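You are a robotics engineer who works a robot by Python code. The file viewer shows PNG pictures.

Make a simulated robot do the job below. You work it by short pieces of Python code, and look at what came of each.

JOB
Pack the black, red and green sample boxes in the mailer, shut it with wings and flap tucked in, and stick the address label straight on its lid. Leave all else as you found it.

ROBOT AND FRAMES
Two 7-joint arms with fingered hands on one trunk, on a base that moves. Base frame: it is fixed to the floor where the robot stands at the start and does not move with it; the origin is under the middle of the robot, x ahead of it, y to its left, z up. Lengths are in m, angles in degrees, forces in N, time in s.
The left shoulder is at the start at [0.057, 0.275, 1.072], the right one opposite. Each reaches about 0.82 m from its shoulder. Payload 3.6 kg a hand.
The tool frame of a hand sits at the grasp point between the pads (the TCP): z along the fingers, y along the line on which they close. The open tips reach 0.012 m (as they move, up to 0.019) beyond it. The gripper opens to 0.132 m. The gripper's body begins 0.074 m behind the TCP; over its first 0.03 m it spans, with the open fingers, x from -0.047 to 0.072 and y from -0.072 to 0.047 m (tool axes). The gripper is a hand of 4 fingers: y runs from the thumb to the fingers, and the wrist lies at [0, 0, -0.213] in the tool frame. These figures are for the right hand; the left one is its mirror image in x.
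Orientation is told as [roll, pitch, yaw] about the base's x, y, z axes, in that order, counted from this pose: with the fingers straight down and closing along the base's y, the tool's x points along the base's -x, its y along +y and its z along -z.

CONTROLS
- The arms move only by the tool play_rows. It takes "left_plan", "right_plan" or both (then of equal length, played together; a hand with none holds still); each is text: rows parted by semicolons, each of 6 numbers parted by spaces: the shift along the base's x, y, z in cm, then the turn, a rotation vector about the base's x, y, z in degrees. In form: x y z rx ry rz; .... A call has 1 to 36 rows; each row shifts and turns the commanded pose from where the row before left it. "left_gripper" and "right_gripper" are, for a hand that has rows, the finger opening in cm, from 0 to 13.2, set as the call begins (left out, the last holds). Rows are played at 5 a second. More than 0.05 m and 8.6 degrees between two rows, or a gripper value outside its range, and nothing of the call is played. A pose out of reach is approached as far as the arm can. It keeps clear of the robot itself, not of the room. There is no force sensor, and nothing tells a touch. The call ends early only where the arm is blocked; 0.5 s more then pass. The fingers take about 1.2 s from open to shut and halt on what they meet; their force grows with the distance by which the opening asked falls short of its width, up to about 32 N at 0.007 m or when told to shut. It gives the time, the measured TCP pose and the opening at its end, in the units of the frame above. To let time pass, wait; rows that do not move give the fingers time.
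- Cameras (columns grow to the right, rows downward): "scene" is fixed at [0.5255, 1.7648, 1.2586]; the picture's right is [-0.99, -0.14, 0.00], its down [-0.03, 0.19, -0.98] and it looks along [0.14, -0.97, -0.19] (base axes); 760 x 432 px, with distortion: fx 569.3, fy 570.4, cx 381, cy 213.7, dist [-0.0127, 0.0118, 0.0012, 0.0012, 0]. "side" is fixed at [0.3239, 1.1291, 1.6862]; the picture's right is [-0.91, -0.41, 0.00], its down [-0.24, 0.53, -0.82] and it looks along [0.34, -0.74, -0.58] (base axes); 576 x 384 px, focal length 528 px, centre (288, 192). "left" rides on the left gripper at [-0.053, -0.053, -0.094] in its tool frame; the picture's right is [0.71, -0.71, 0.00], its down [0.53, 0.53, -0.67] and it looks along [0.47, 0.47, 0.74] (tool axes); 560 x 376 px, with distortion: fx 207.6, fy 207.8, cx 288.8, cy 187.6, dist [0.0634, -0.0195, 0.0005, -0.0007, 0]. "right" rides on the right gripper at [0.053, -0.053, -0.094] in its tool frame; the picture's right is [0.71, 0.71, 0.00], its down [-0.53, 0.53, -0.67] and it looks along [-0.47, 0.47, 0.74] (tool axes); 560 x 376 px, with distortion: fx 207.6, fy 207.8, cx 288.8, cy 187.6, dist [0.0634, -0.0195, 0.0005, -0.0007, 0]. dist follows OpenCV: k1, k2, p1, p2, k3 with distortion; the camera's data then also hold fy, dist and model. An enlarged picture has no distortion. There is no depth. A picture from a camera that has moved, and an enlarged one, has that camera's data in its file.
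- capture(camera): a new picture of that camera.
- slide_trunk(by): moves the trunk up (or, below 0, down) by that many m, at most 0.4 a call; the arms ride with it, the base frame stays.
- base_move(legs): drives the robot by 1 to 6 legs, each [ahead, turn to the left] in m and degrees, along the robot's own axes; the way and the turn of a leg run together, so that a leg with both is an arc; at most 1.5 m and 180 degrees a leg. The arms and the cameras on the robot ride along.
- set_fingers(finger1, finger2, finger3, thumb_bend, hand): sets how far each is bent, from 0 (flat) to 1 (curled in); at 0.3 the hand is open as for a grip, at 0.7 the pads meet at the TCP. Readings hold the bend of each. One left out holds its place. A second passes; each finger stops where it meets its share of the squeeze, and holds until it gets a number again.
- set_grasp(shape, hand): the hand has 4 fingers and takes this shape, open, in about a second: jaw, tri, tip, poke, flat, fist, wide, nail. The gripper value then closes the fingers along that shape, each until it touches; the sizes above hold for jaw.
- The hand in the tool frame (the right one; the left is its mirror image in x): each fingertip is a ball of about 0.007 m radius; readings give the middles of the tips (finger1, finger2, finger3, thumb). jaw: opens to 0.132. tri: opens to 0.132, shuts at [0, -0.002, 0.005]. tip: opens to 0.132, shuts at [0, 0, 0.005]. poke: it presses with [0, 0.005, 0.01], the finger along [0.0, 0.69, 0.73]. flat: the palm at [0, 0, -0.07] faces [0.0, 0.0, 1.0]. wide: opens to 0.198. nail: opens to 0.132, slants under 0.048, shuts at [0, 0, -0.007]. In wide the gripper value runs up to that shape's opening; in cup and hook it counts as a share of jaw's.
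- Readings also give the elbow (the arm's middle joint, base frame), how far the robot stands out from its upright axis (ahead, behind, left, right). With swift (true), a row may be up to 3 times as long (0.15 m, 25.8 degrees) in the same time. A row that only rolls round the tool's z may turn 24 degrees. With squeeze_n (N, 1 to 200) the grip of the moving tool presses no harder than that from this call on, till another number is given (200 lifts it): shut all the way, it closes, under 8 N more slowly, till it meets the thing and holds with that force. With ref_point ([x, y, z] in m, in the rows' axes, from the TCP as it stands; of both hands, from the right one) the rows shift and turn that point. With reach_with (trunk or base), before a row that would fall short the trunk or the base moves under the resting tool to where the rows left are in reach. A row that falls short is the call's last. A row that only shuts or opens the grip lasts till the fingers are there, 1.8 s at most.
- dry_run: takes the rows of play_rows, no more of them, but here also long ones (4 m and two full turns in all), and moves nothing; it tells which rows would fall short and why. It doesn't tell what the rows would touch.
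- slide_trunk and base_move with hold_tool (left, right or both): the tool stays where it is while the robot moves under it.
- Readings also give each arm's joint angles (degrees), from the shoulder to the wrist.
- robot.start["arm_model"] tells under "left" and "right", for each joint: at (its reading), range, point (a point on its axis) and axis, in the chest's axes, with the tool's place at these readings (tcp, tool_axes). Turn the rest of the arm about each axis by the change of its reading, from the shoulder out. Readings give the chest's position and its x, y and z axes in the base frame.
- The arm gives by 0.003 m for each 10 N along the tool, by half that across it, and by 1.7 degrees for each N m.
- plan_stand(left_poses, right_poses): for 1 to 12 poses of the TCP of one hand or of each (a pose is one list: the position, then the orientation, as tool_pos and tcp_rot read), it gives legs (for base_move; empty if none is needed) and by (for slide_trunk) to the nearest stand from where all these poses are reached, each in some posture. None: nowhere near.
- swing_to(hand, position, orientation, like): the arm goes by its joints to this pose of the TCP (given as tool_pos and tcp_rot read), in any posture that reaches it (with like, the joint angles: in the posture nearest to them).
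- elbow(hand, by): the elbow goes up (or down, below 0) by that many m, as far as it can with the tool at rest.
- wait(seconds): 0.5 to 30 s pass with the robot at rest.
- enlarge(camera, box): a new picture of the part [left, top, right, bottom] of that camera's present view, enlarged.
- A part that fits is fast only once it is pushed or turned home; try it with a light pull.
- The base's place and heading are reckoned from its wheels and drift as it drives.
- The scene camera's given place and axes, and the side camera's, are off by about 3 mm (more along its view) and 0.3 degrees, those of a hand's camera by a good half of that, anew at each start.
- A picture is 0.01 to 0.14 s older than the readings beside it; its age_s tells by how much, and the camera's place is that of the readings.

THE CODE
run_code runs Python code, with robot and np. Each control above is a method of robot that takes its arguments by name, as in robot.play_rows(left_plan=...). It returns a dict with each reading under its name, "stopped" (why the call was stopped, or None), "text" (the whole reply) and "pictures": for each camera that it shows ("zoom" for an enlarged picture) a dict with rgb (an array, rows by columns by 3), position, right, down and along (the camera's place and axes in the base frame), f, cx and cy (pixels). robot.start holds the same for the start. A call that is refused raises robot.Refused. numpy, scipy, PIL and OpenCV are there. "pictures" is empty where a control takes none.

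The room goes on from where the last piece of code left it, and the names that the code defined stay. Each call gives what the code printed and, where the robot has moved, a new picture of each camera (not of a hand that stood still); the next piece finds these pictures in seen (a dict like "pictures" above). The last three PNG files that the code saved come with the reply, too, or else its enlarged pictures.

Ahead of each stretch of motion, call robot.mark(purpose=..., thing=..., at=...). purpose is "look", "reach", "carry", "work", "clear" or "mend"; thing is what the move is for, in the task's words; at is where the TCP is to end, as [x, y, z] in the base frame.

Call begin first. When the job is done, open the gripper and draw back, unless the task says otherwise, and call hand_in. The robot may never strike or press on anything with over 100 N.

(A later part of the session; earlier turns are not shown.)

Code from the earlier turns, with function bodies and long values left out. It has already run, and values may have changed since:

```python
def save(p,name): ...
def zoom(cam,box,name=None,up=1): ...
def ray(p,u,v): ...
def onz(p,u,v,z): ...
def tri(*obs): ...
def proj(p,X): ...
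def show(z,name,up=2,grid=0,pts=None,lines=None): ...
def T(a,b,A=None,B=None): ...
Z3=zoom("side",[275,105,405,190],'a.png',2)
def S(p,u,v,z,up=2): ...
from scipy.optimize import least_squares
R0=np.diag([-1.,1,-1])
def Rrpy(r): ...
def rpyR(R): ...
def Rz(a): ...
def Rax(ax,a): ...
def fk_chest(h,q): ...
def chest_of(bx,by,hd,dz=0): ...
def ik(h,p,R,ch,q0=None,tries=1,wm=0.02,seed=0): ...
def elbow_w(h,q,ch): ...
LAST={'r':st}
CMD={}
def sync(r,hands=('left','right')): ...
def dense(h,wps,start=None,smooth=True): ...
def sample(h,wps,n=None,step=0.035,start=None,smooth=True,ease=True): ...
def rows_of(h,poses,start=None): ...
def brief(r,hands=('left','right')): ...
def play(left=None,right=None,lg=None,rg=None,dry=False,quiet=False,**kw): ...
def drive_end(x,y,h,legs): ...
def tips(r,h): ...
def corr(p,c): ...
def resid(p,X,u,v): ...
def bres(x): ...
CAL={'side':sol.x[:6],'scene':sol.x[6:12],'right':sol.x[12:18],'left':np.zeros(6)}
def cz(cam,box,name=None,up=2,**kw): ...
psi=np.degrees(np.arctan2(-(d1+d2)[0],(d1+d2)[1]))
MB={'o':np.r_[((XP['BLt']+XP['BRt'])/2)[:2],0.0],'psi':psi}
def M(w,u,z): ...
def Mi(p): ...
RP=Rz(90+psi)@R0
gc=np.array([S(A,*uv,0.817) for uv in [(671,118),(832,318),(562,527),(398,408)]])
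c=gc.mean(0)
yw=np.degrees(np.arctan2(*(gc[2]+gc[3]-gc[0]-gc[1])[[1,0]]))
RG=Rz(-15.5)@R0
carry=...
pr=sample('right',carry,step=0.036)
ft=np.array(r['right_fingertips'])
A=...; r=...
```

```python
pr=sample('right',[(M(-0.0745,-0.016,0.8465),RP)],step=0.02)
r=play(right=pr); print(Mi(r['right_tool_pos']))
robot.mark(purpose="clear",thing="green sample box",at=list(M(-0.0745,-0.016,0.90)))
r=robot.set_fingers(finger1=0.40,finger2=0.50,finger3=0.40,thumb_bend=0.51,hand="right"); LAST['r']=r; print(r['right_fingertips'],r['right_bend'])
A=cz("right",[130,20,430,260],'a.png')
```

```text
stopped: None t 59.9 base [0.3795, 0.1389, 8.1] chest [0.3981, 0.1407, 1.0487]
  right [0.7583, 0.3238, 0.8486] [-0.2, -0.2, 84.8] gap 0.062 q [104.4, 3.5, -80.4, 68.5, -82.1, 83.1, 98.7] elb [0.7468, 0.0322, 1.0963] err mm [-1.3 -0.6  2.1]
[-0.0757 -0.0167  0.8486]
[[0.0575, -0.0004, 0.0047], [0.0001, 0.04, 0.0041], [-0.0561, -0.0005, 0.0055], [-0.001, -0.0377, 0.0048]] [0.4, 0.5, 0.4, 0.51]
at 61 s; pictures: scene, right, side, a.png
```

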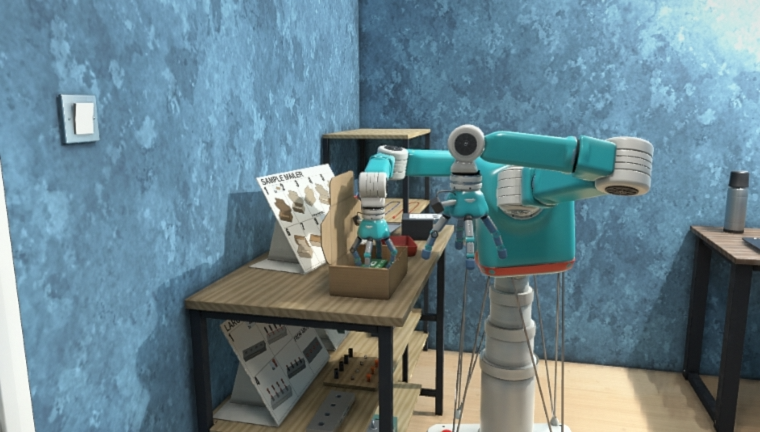

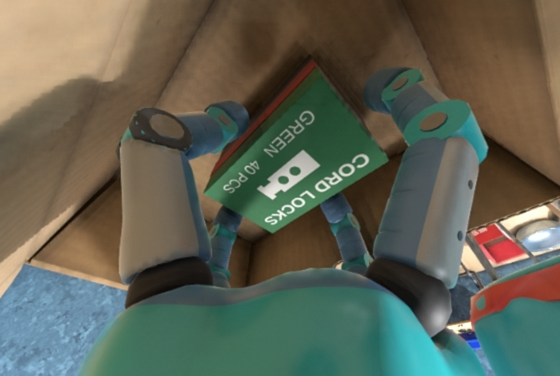

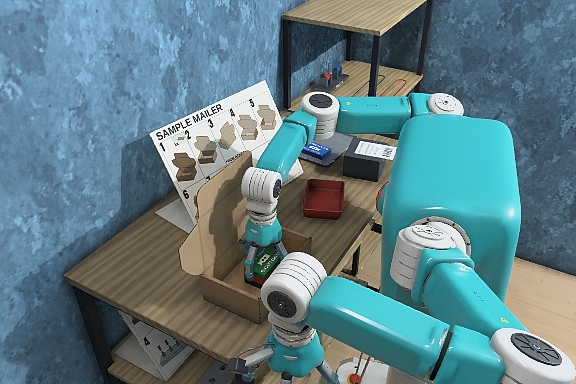

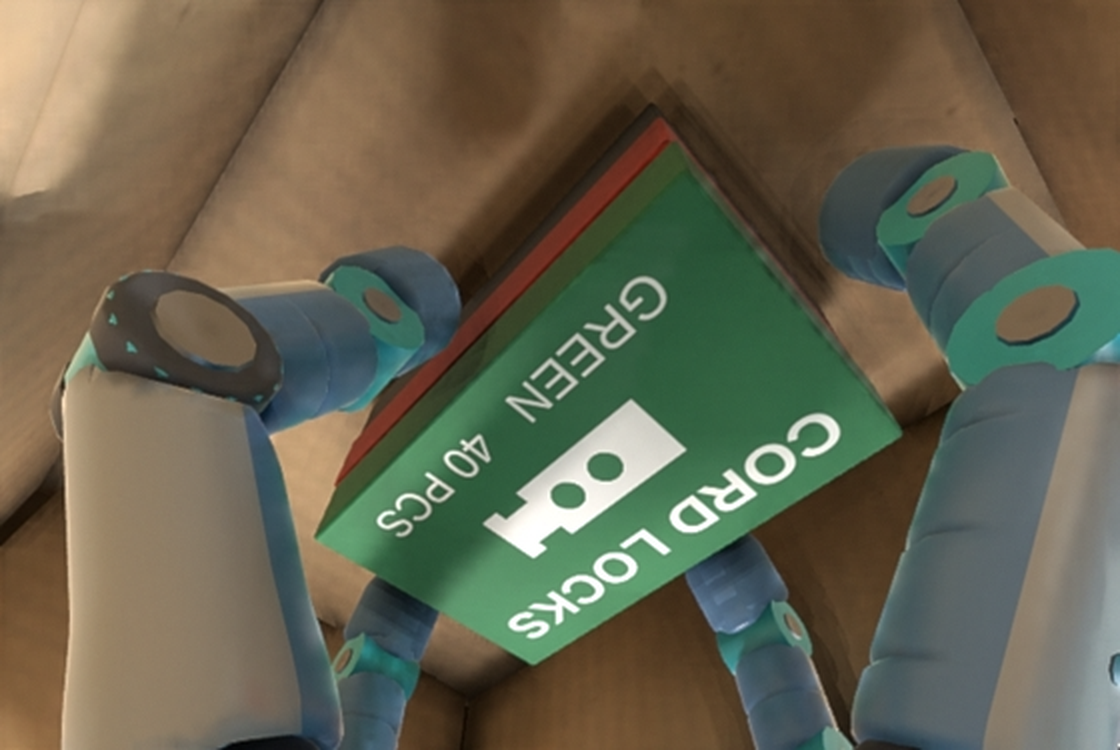

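```python
RL=Rz(90+psi)@R0
tipL=np.array([0.0733,0.0,0.005])
def wingpt(sgn,phi,d=0.052,off=0.0095,z=0.94):
    a=np.radians(phi)
    return M(0.0015-d*np.sin(a)+off*np.cos(a), sgn*(0.105+d*np.cos(a)+off*np.sin(a)), z)
def Ltcp(p,R=RL): return (np.array(p)-R@tipL,R)
app=[Ltcp(M(-0.10,0.20,0.96)),Ltcp(M(0.005,0.192,0.943)),Ltcp(M(0.022,0.172,0.94)),Ltcp(M(0.017,0.157,0.94))]
pl=sample('left',app,step=0.04)
arc=[Ltcp(wingpt(1,a)) for a in np.arange(0,131,10)]
play(left=pl+arc,dry=True)
robot.mark(purpose="reach",thing="mailer's left wing",at=list(app[-1][0]))
r=play(left=pl); print(Mi(tips(r,'left')[2]))
cz("scene",[280,160,420,300],'a.png'); cz("side",[140,170,320,330],'b.png'); cz("left",[0,0,560,376],'c.png')
```

```text
every row is in reach
left fingertips at the last pose, as now bent (base frame): [[0.811, 0.562, 0.941], [0.732, 0.496, 0.94], [0.798, 0.416, 0.94], [0.877, 0.482, 0.94]]
stopped: None t 64.1 base [0.3795, 0.1389, 8.1] chest [0.3974, 0.1398, 1.0475]
  left [0.8705, 0.5606, 0.9468] [0.0, 0.1, 84.8] gap 0.1317 q [96.8, 66.6, -81.1, 78.5, -75.9, 92.0, 18.5] elb [0.5969, 0.6471, 1.1422] err mm [-3.3 -0.5  1.8]
[0.0139 0.1562 0.9419]
at 64 s; pictures: scene, left, side, a.png, b.png, c.png
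```

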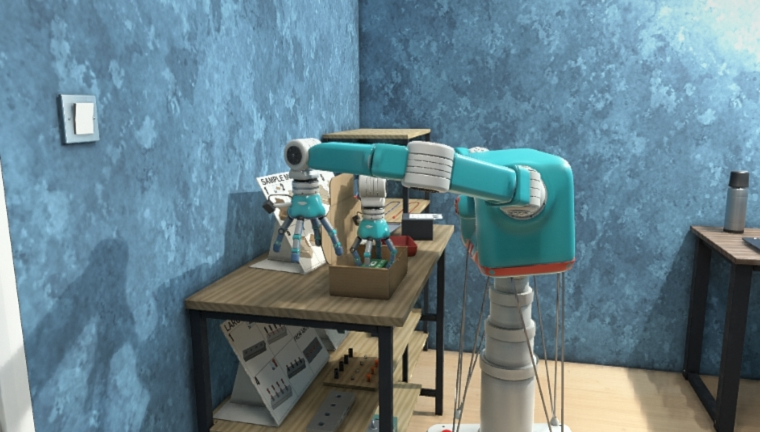

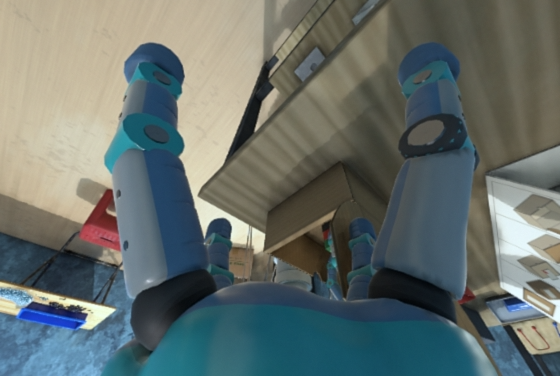

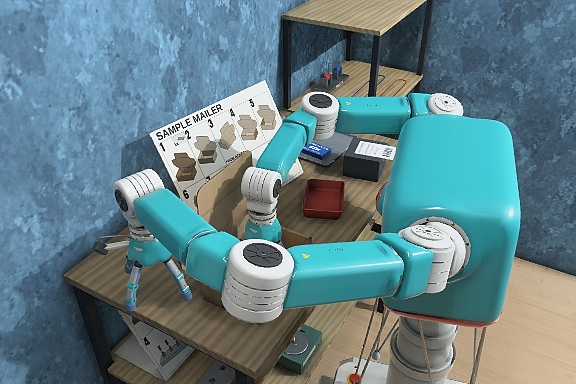

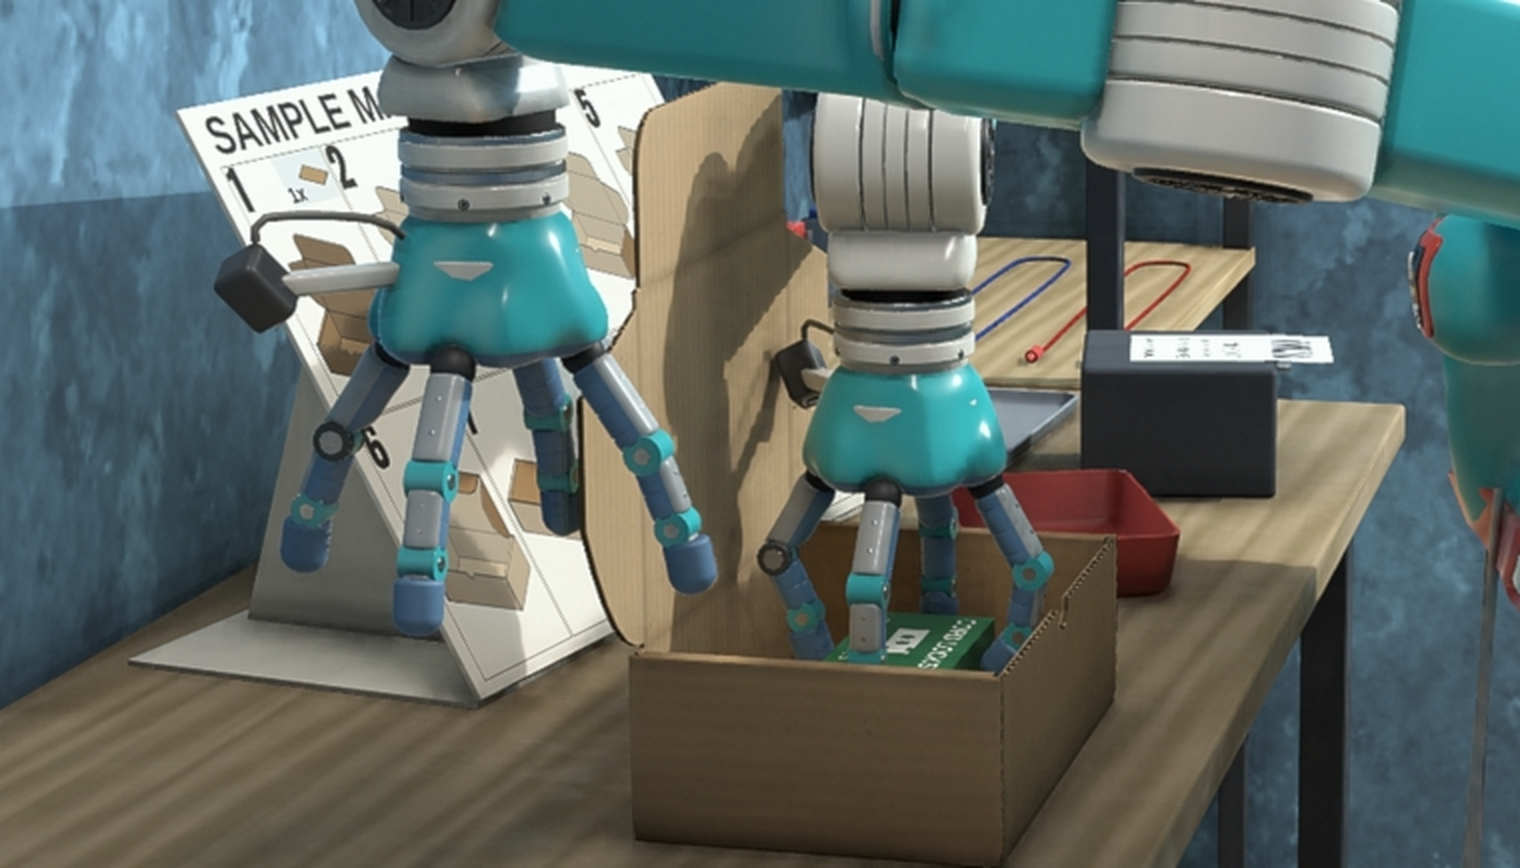

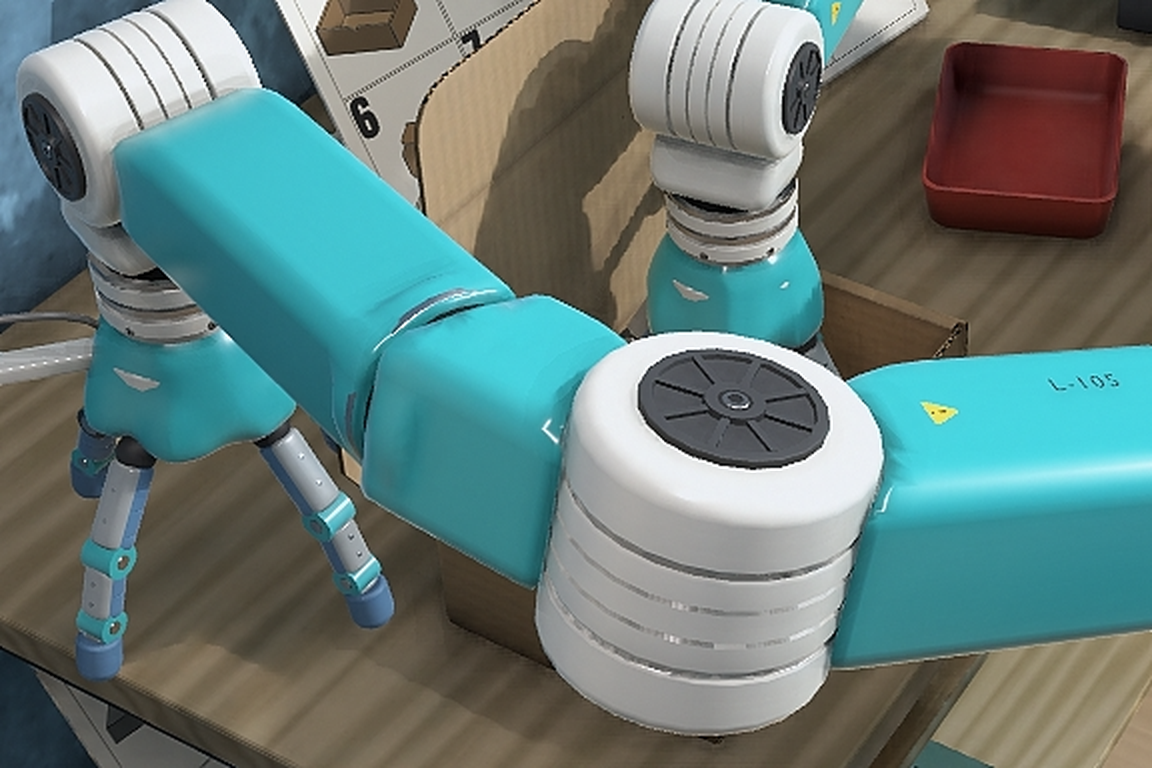

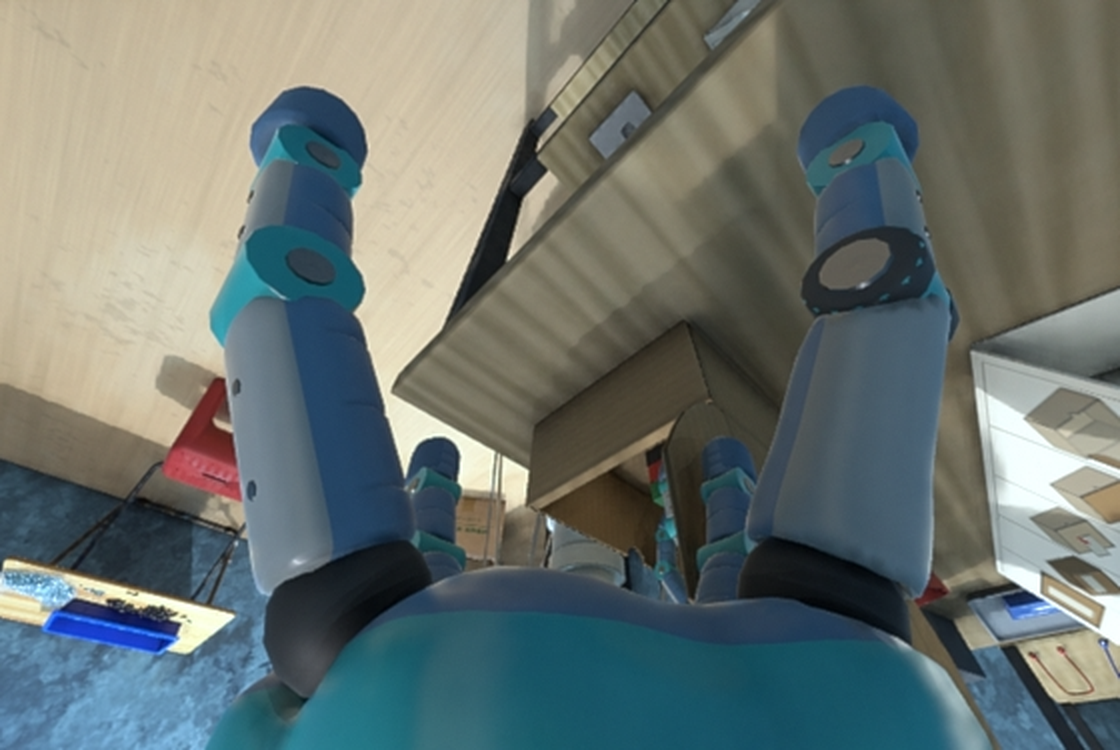

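```python
HZ=0.8735; LL=0.1425; LW=0.1053; FL_=0.069
def lidpt(al,s,u,n=0.0):
    a=np.radians(al); return M(0.0005-s*np.cos(a)+n*np.sin(a),u,HZ+s*np.sin(a)+n*np.cos(a))
WING=[(0.003,0.0),(0.006,0.018),(0.02,0.042),(0.064,0.0648),(0.1155,0.0648),(0.138,0.0)]
def wing3(al,sgn,ph,s,d):
    p=np.radians(ph); return lidpt(al,s,sgn*(LW+d*np.cos(p)),-d*np.sin(p))
def flap3(al,pf,d,u,n=0.0):
    p=np.radians(pf); return lidpt(al,LL+d*np.cos(p)+n*np.sin(p),u,-d*np.sin(p)+n*np.cos(p))
def mlines(al=90,pL=0,pR=0,pF=0):
    L=[[M(0,.116,.875),M(-.1485,.116,.875),M(-.1485,-.116,.875),M(0,-.116,.875),M(0,.116,.875),M(0,.116,.8),M(-.1485,.116,.8),M(-.1485,.116,.875)],[M(-.1485,.116,.8),M(-.1485,-.116,.8),M(-.1485,-.116,.875)]]
    L.append([lidpt(al,0,LW),lidpt(al,LL,LW),lidpt(al,LL,-LW),lidpt(al,0,-LW)])
    for sg,ph in((1,pL),(-1,pR)): L.append([wing3(al,sg,ph,s,d) for s,d in WING])
    L.append([flap3(al,pF,d,u) for d,u in [(0,.102),(FL_-.015,.099),(FL_,.084),(FL_,-.084),(FL_-.015,-.099),(0,-.102)]])
    return L
robot.mark(purpose="work",thing="mailer's left wing",at=list(Ltcp(wingpt(1,130))[0]))
r=play(left=[Ltcp(wingpt(1,a,d=0.051)) for a in (3,11,19,27,35)]); print(Mi(tips(r,'left')[2]))
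cz("scene",[290,165,420,300],'a.png',lines=mlines(90,35,0,0)); cz("left",[200,130,440,310],'c.png')
```

```text
stopped: None t 65.5 base [0.3795, 0.1389, 8.1] chest [0.3974, 0.1399, 1.0462]
  left [0.835, 0.5616, 0.9468] [0.0, 0.1, 84.8] gap 0.1317 q [97.6, 73.3, -82.5, 89.2, -74.3, 90.3, 22.5] elb [0.5676, 0.671, 1.1488] err mm [-1.5  1.8  1.8]
[-0.0218  0.1565  0.9416]
at 65 s; pictures: scene, left, side, a.png, c.png
```

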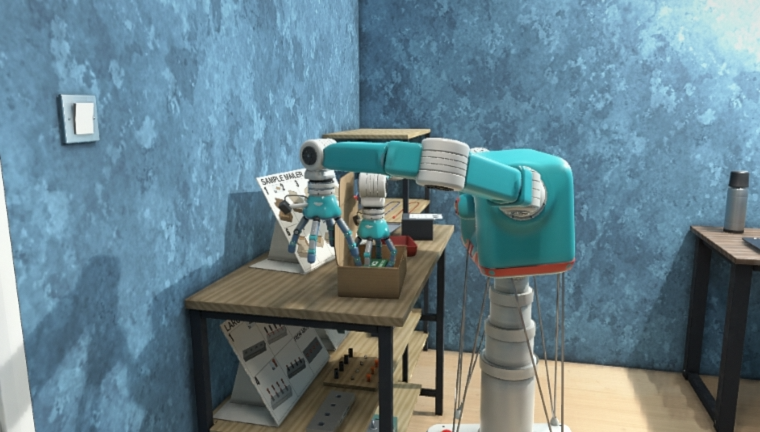

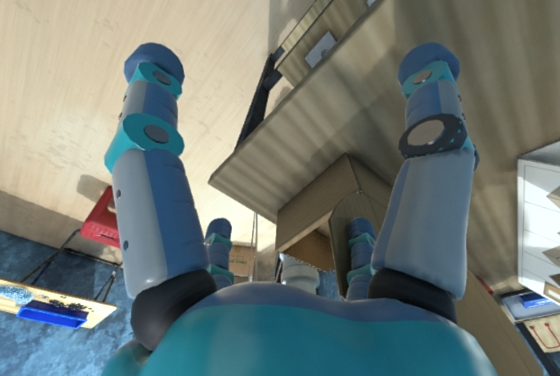

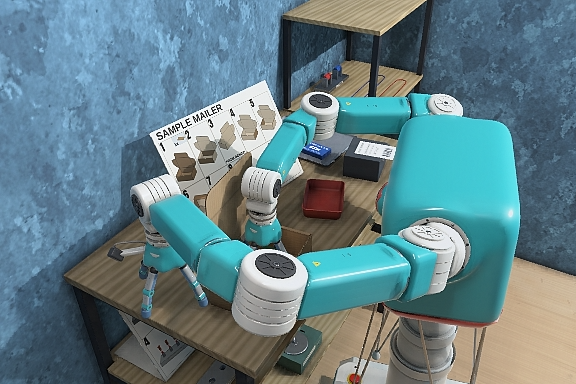

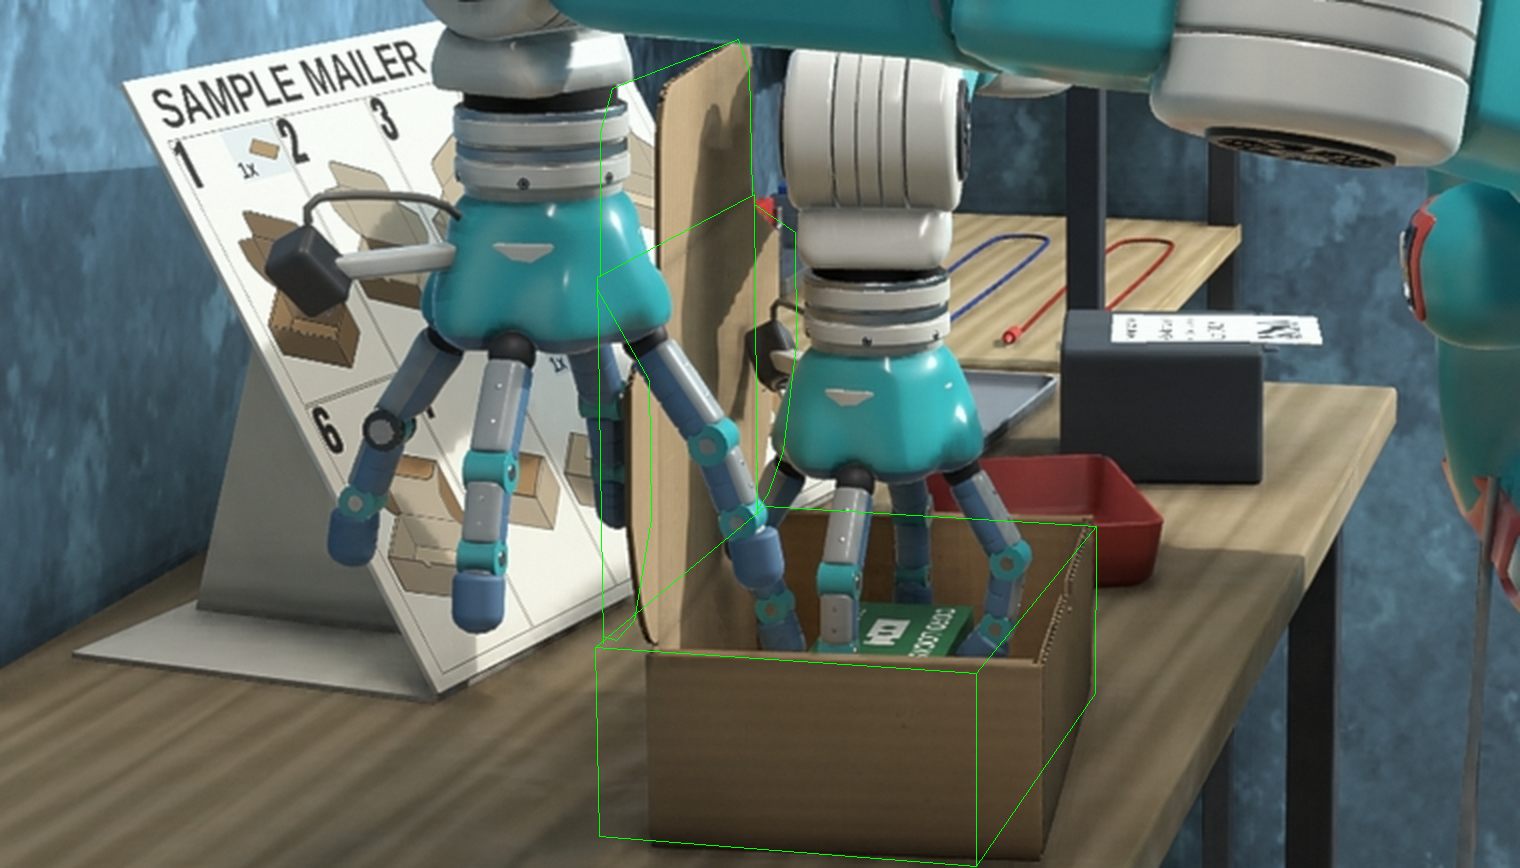

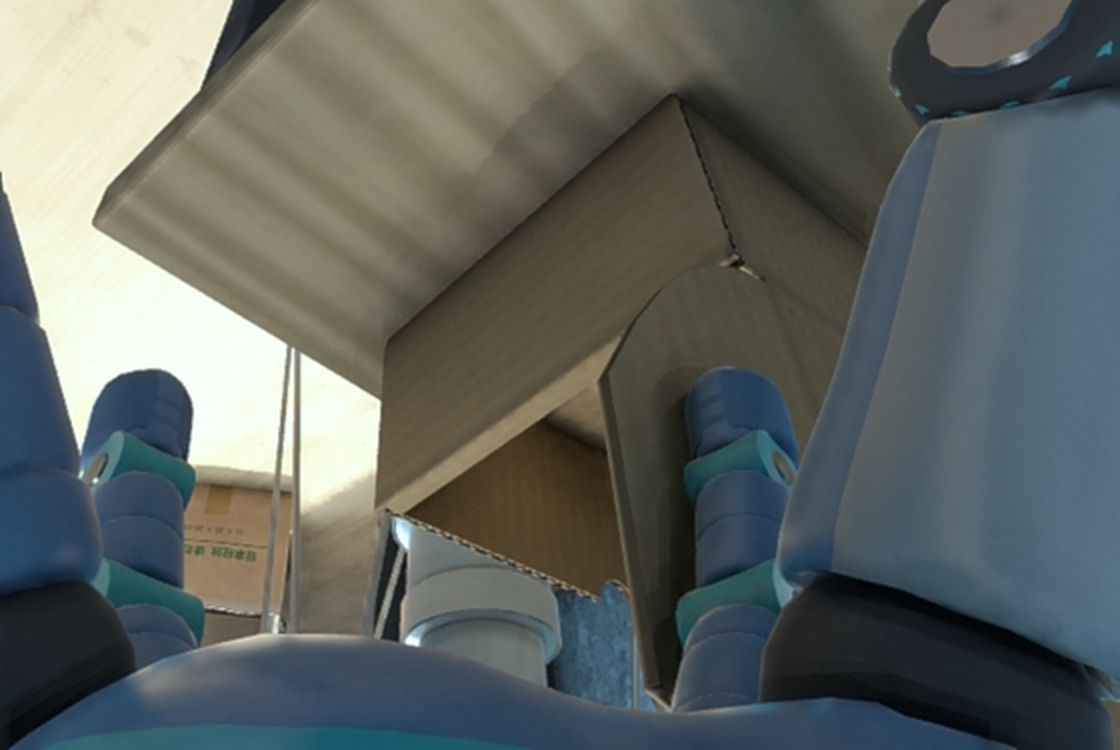

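```python
SA=cz("scene",[290,165,420,300]); LA=cz("left",[200,130,440,310]); 
SD=cz("side",[230,190,326,280],'a.png'); RA=cz("right",[0,0,560,376],'b.png')
CORN={'FLt':(-.1485,.116,.8755),'FRt':(-.1485,-.116,.875),'BLt':(0,.1165,.875),'BRt':(0,-.1165,.875),'FLb':(-.1488,.116,.80),'BLb':(0.0003,.1165,.80),'FRb':(-.1485,-.116,.80),'BRb':(0,-.1165,.80)}
def fitbox(obs,update=True):
    def f(x):
        out=[]
        for n,p,u,v in obs:
            c=CORN[n] if isinstance(n,str) else n
            out+=list(resid(p,np.r_[x[:2],0]+Rz(x[2])@np.array(c),u,v)*1000)
        return np.array(out)
    s=least_squares(f,np.r_[MB['o'][:2],MB['psi']],x_scale=[.001,.001,.3],loss='soft_l1')
    print('pose',s.x,'res',np.round(np.linalg.norm(s.fun.reshape(-1,3),axis=1),1))
    if update: MB['o']=np.r_[s.x[:2],0]; MB['psi']=s.x[2]
    return s.x
MB0=dict(MB)
fitbox([('FLt',SA,1043,664),('FLb',SA,1043,860),('BLt',SA,646,652),('BLb',SA,650,843),('FRt',SA,1092,519),('FLt',LA,376,510),('BLb',LA,675,93),('FLb',LA,386,342)])
print(Mi(LAST['r']['right_tool_pos']),Mi(tips(LAST['r'],'left')[2]),LAST['r']['right_fingertips'])
show(SA,'c.png',lines=mlines(90,5,0,0))
```

```text
pose [0.826  0.338  0.9171] res [1.2 1.  1.4 0.5 0.3 1.2 2.2 0.5]
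[-0.0672 -0.0137  0.8472] [0.0047 0.1532 0.9416] [[0.0559, 0.0003, 0.0058], [0.0001, 0.04, 0.0041], [-0.0561, -0.0005, 0.0055], [0.0001, -0.0378, 0.0064]]
at 65 s; pictures: a.png, b.png, c.png
```

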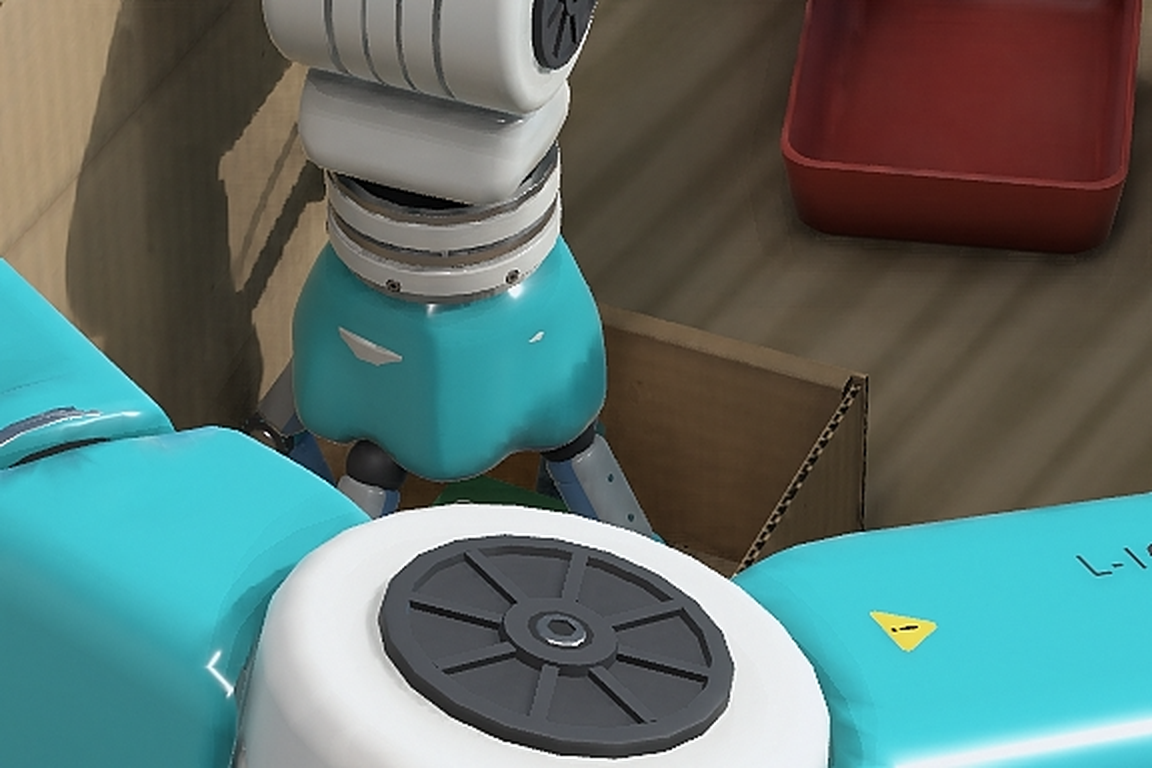

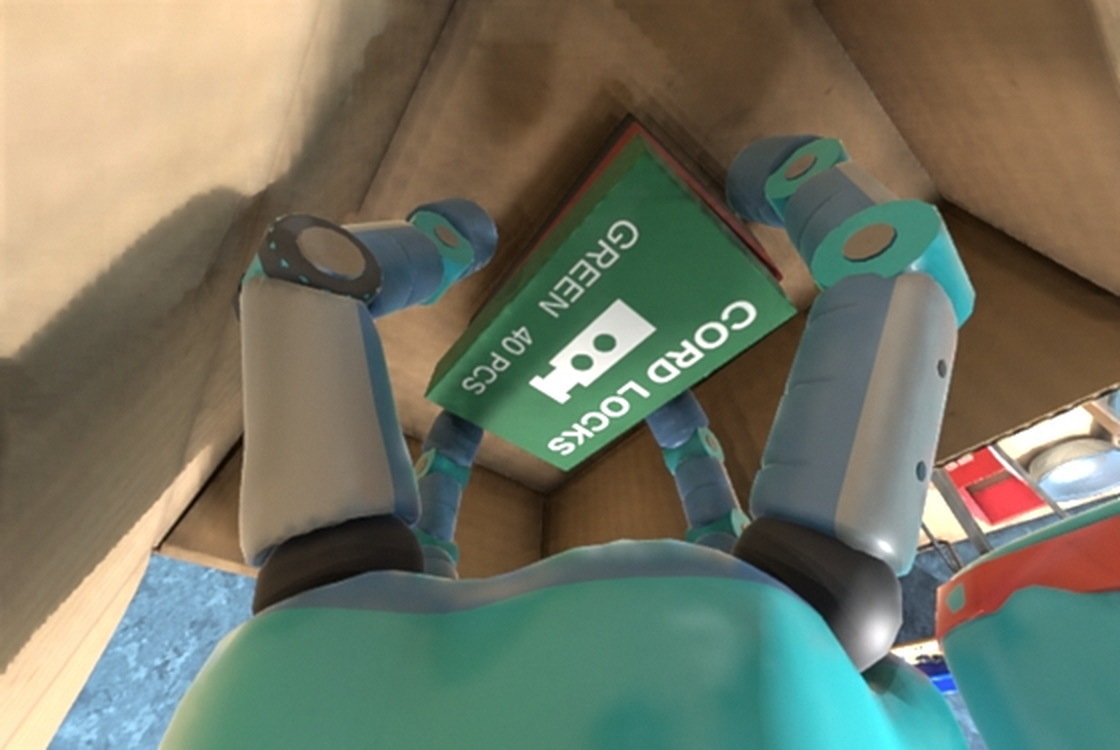

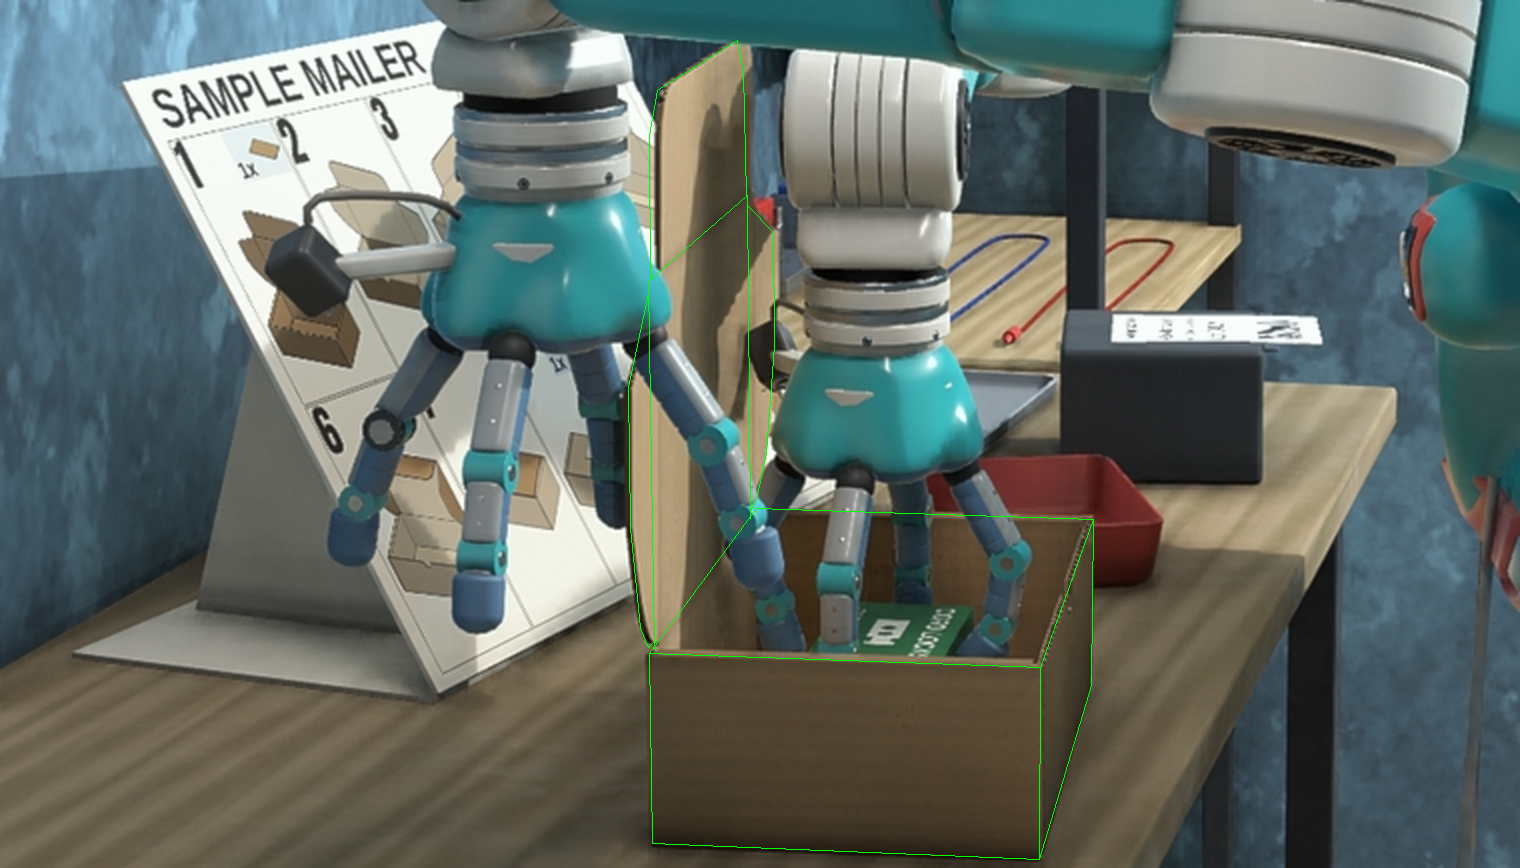

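```python
gc=np.array([S(RA,*uv,0.8455) for uv in [(642,137),(797,311),(566,472),(425,398)]]); print([Mi(g) for g in gc],Mi(gc.mean(0)))
gcen=Mi(gc.mean(0))
RP=Rz(90+MB['psi'])@R0
tgt=M(min(gcen[0],-0.076),gcen[1],0.8525)
robot.mark(purpose="work",thing="hold the mailer down",at=list(tgt))
p0=CMD['right'][0]
r=play(right=sample('right',[(p0+[-0.003,0,0.022],Rz(86.5)@R0)],n=2,ease=False))
r=play(right=sample('right',[(tgt+[0,0,0.017],RP)],n=3,ease=False)+[(tgt+[0,0,0.009],RP),(tgt+[0,0,0.004],RP),(tgt,RP)],rg=2.8,squeeze_n=200)
print(Mi(r['right_tool_pos']),r['right_fingertips'])
SA=cz("scene",[290,165,420,300],'a.png',lines=mlines(90,5,0,0)); RA=cz("right",[130,20,430,260],'b.png')
```

```text
[array([-0.0454, -0.0643,  0.8455]), array([-0.1055, -0.0606,  0.8455]), array([-0.102 ,  0.0332,  0.8455]), array([-0.0442,  0.0302,  0.8455])] [-0.0743 -0.0154  0.8455]
stopped: None t 66.3 base [0.3795, 0.1389, 8.1] chest [0.3974, 0.14, 1.0462]
  right [0.757, 0.3243, 0.8718] [-0.1, -0.1, 86.6] gap 0.0526 q [106.6, 4.1, -78.5, 68.5, -80.5, 85.2, 96.9] elb [0.7441, 0.0374, 1.1024] err mm [ 0.4 -0.1  3.3]
stopped: None t 67.9 base [0.3795, 0.1389, 8.1] chest [0.3972, 0.1394, 1.0462]
  right [0.7497, 0.3224, 0.857] [0.0, -0.1, 91.1] gap 0.0262 q [105.3, 4.1, -79.3, 70.5, -81.5, 83.9, 94.0] elb [0.7438, 0.0343, 1.0974] err mm [-0.5  1.   4.5]
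[-0.0765 -0.0144  0.857 ] [[0.0118, -0.0007, 0.0002], [0.0, 0.0094, -0.0006], [-0.0123, -0.0005, -0.0003], [-0.0005, -0.0105, 0.0006]]
at 68 s; pictures: scene, right, side, a.png, b.png
```

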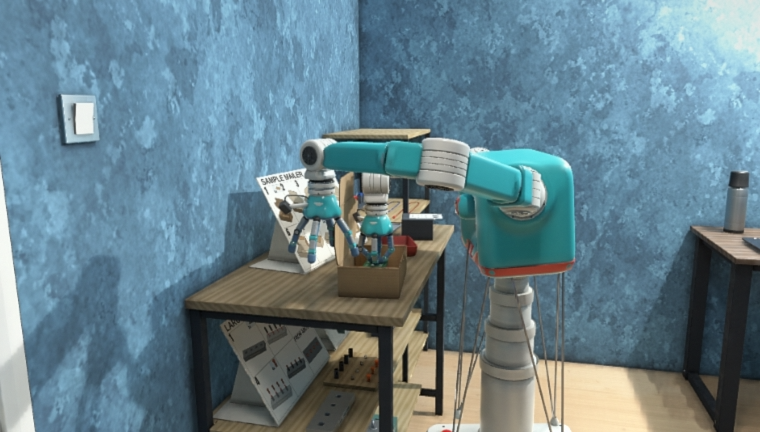

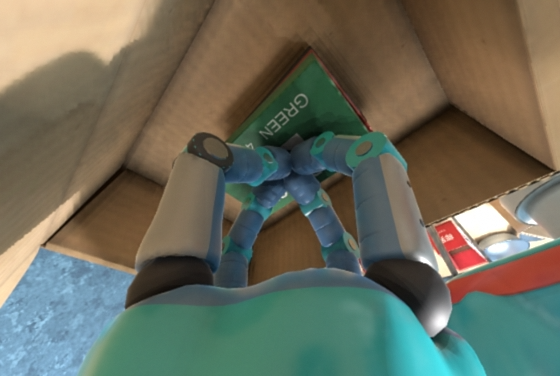

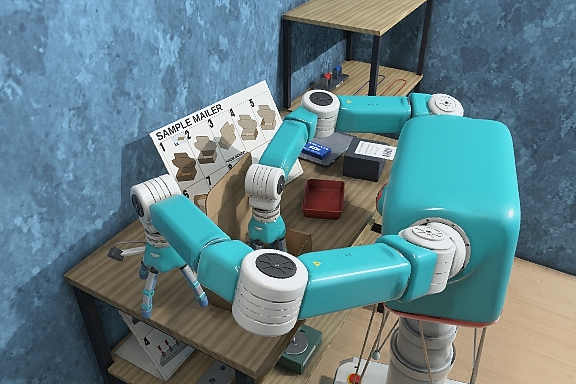

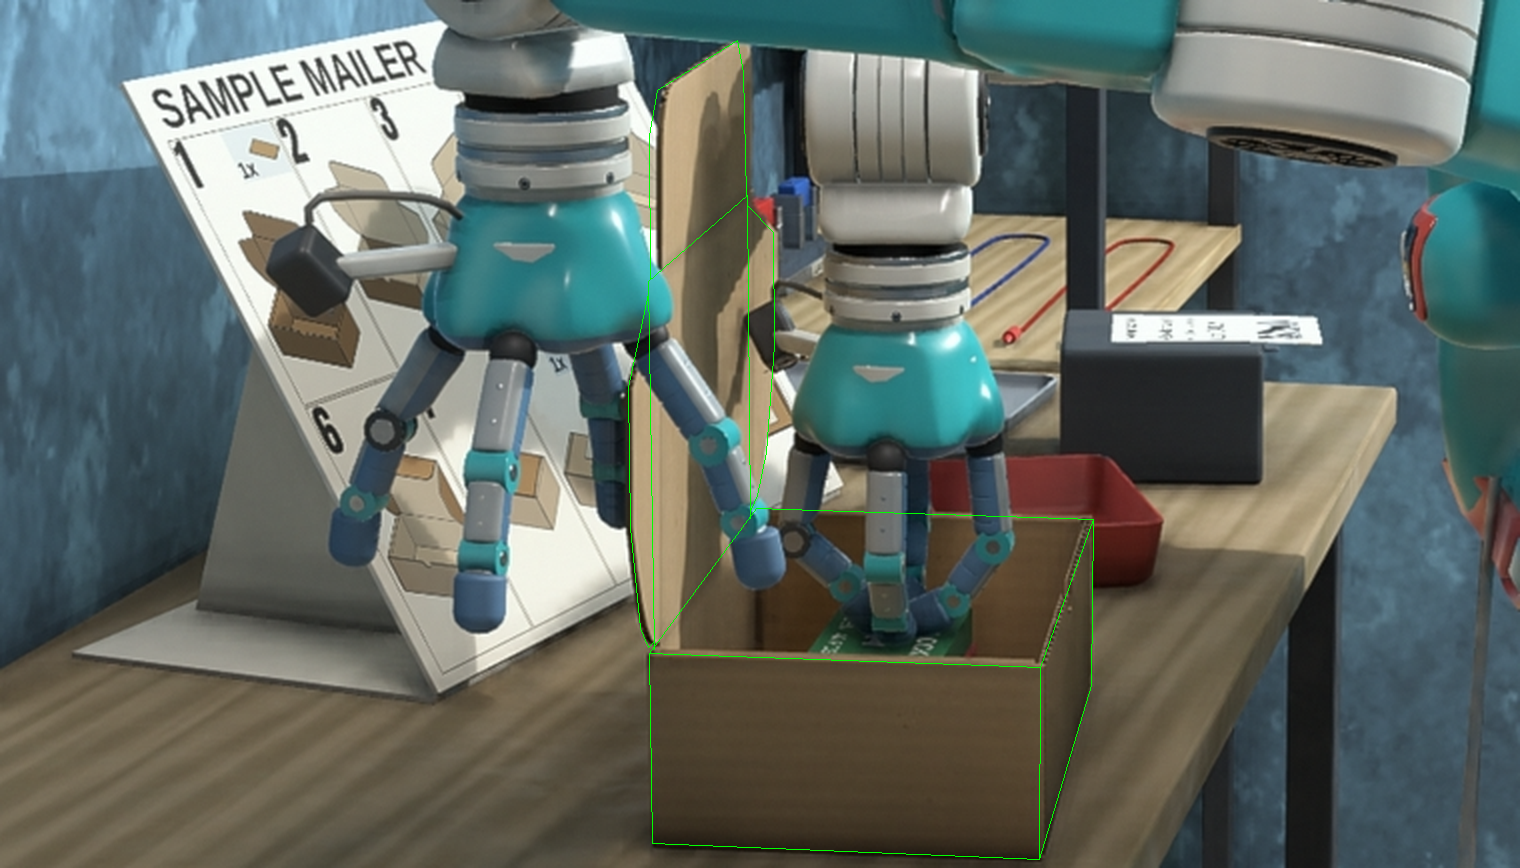

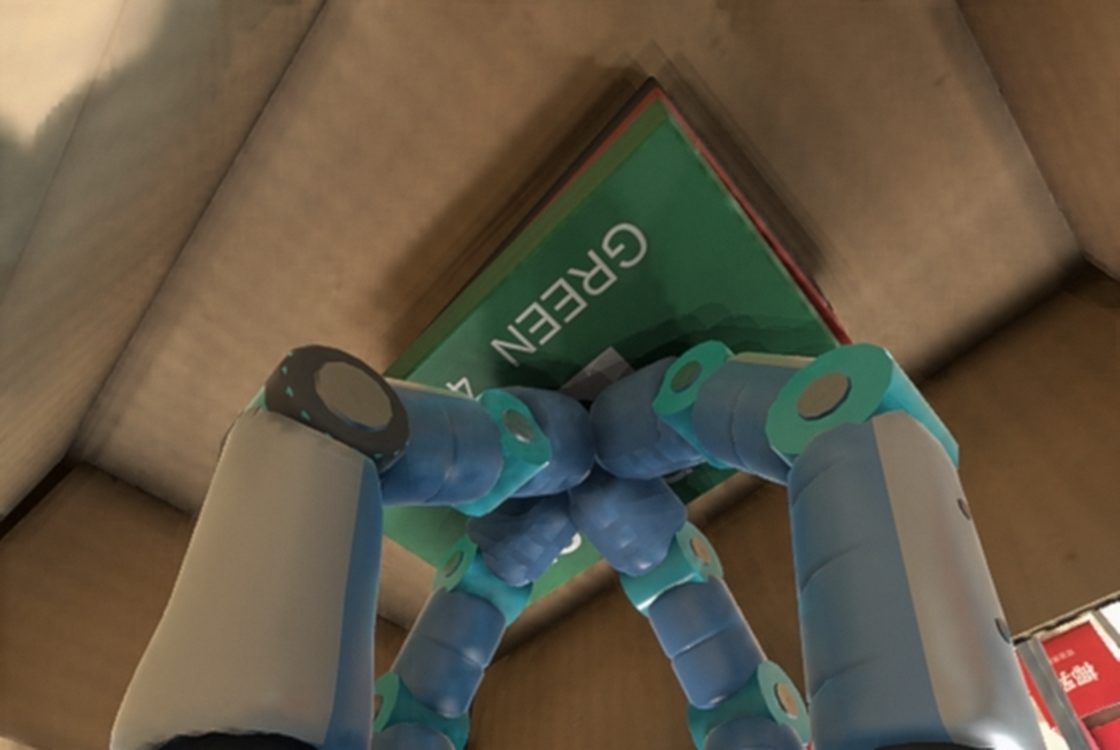

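```python
tgt=CMD['right'][0]+[0,0,-0.003]
r=play(right=[(tgt,RP)]); print(Mi(r['right_tool_pos']),r['right_fingertips'],r['right_bend'])
```

```text
stopped: None t 68.6 base [0.3795, 0.1389, 8.1] chest [0.3965, 0.14, 1.048]
  right [0.7495, 0.3234, 0.8614] [-0.2, -0.4, 91.0] gap 0.0275 q [105.6, 4.3, -79.0, 70.7, -81.5, 84.0, 94.2] elb [0.7465, 0.0325, 1.1027] err mm [-0.7  2.  11.9]
[-0.0767 -0.0134  0.8614] [[0.0178, -0.0004, 0.0038], [0.0003, 0.0187, 0.0039], [-0.018, 0.0, 0.004], [0.0002, -0.0192, 0.0039]] [0.64, 0.63, 0.63, 0.62]
at 69 s; pictures: scene, right, side
```

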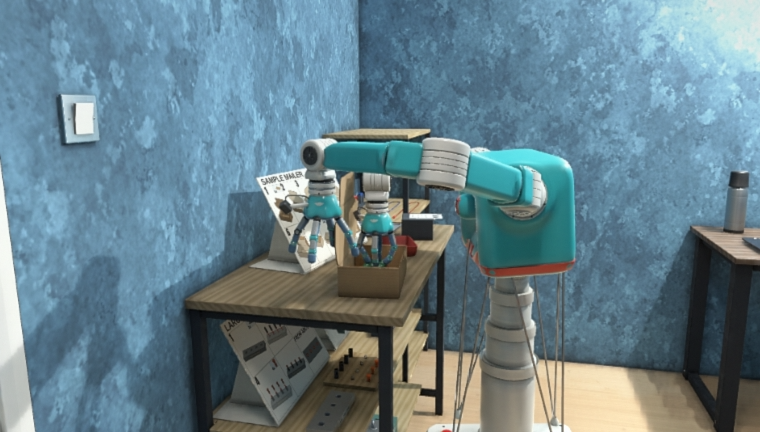

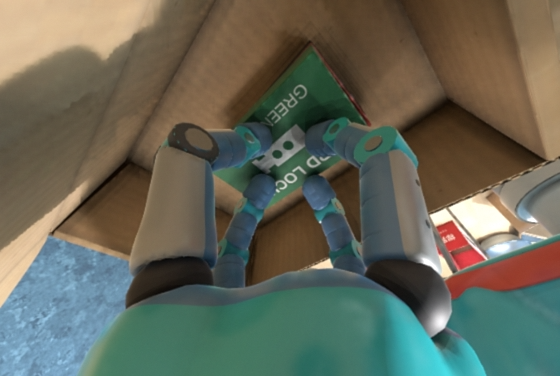

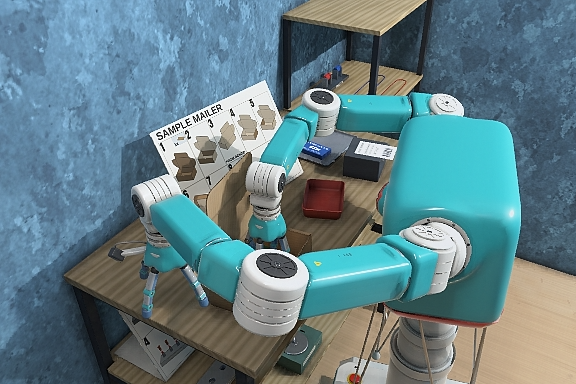

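```python
robot.mark(purpose="work",thing="mailer's left wing",at=list(Ltcp(wingpt(1,130),Rz(90+MB['psi'])@R0)[0]))
angs=[14,24,35,47,59,70]
pl=[Ltcp(wingpt(1,a,d=0.051),Rz(psi+90+(MB['psi']-psi)*(i+1)/6)@R0) for i,a in enumerate(angs)]
RL=Rz(90+MB['psi'])@R0
r=play(left=pl,right=[(CMD['right'][0]+[0,0,0.003],RP)]); print(Mi(tips(r,'left')[2]),r['right_fingertips'])
SA=cz("scene",[290,165,420,300],'a.png',lines=mlines(90,70,0,0)); LA=cz("left",[200,130,440,310],'c.png')
```

```text
stopped: None t 71.0 base [0.3795, 0.1389, 8.1] chest [0.3967, 0.1403, 1.0478]
  left [0.778, 0.5425, 0.9472] [-0.2, -0.4, 91.1] gap 0.1316 q [97.7, 81.1, -81.3, 105.7, -73.4, 88.9, 37.5] elb [0.5272, 0.6908, 1.1578] err mm [-1.5  0.6  2.2]
  right [0.7492, 0.3233, 0.8631] [-0.1, -0.5, 91.0] gap 0.0285 q [105.8, 4.3, -78.8, 70.5, -81.2, 84.2, 94.0] elb [0.7465, 0.0325, 1.1027] err mm [-1.   1.9 10.6]
[-0.0451  0.1352  0.9407] [[0.0225, 0.0002, 0.006], [-0.0004, 0.022, 0.0059], [-0.0233, -0.0001, 0.0067], [0.0, -0.0206, 0.0044]]
at 71 s; pictures: scene, left, side, a.png, c.png
```

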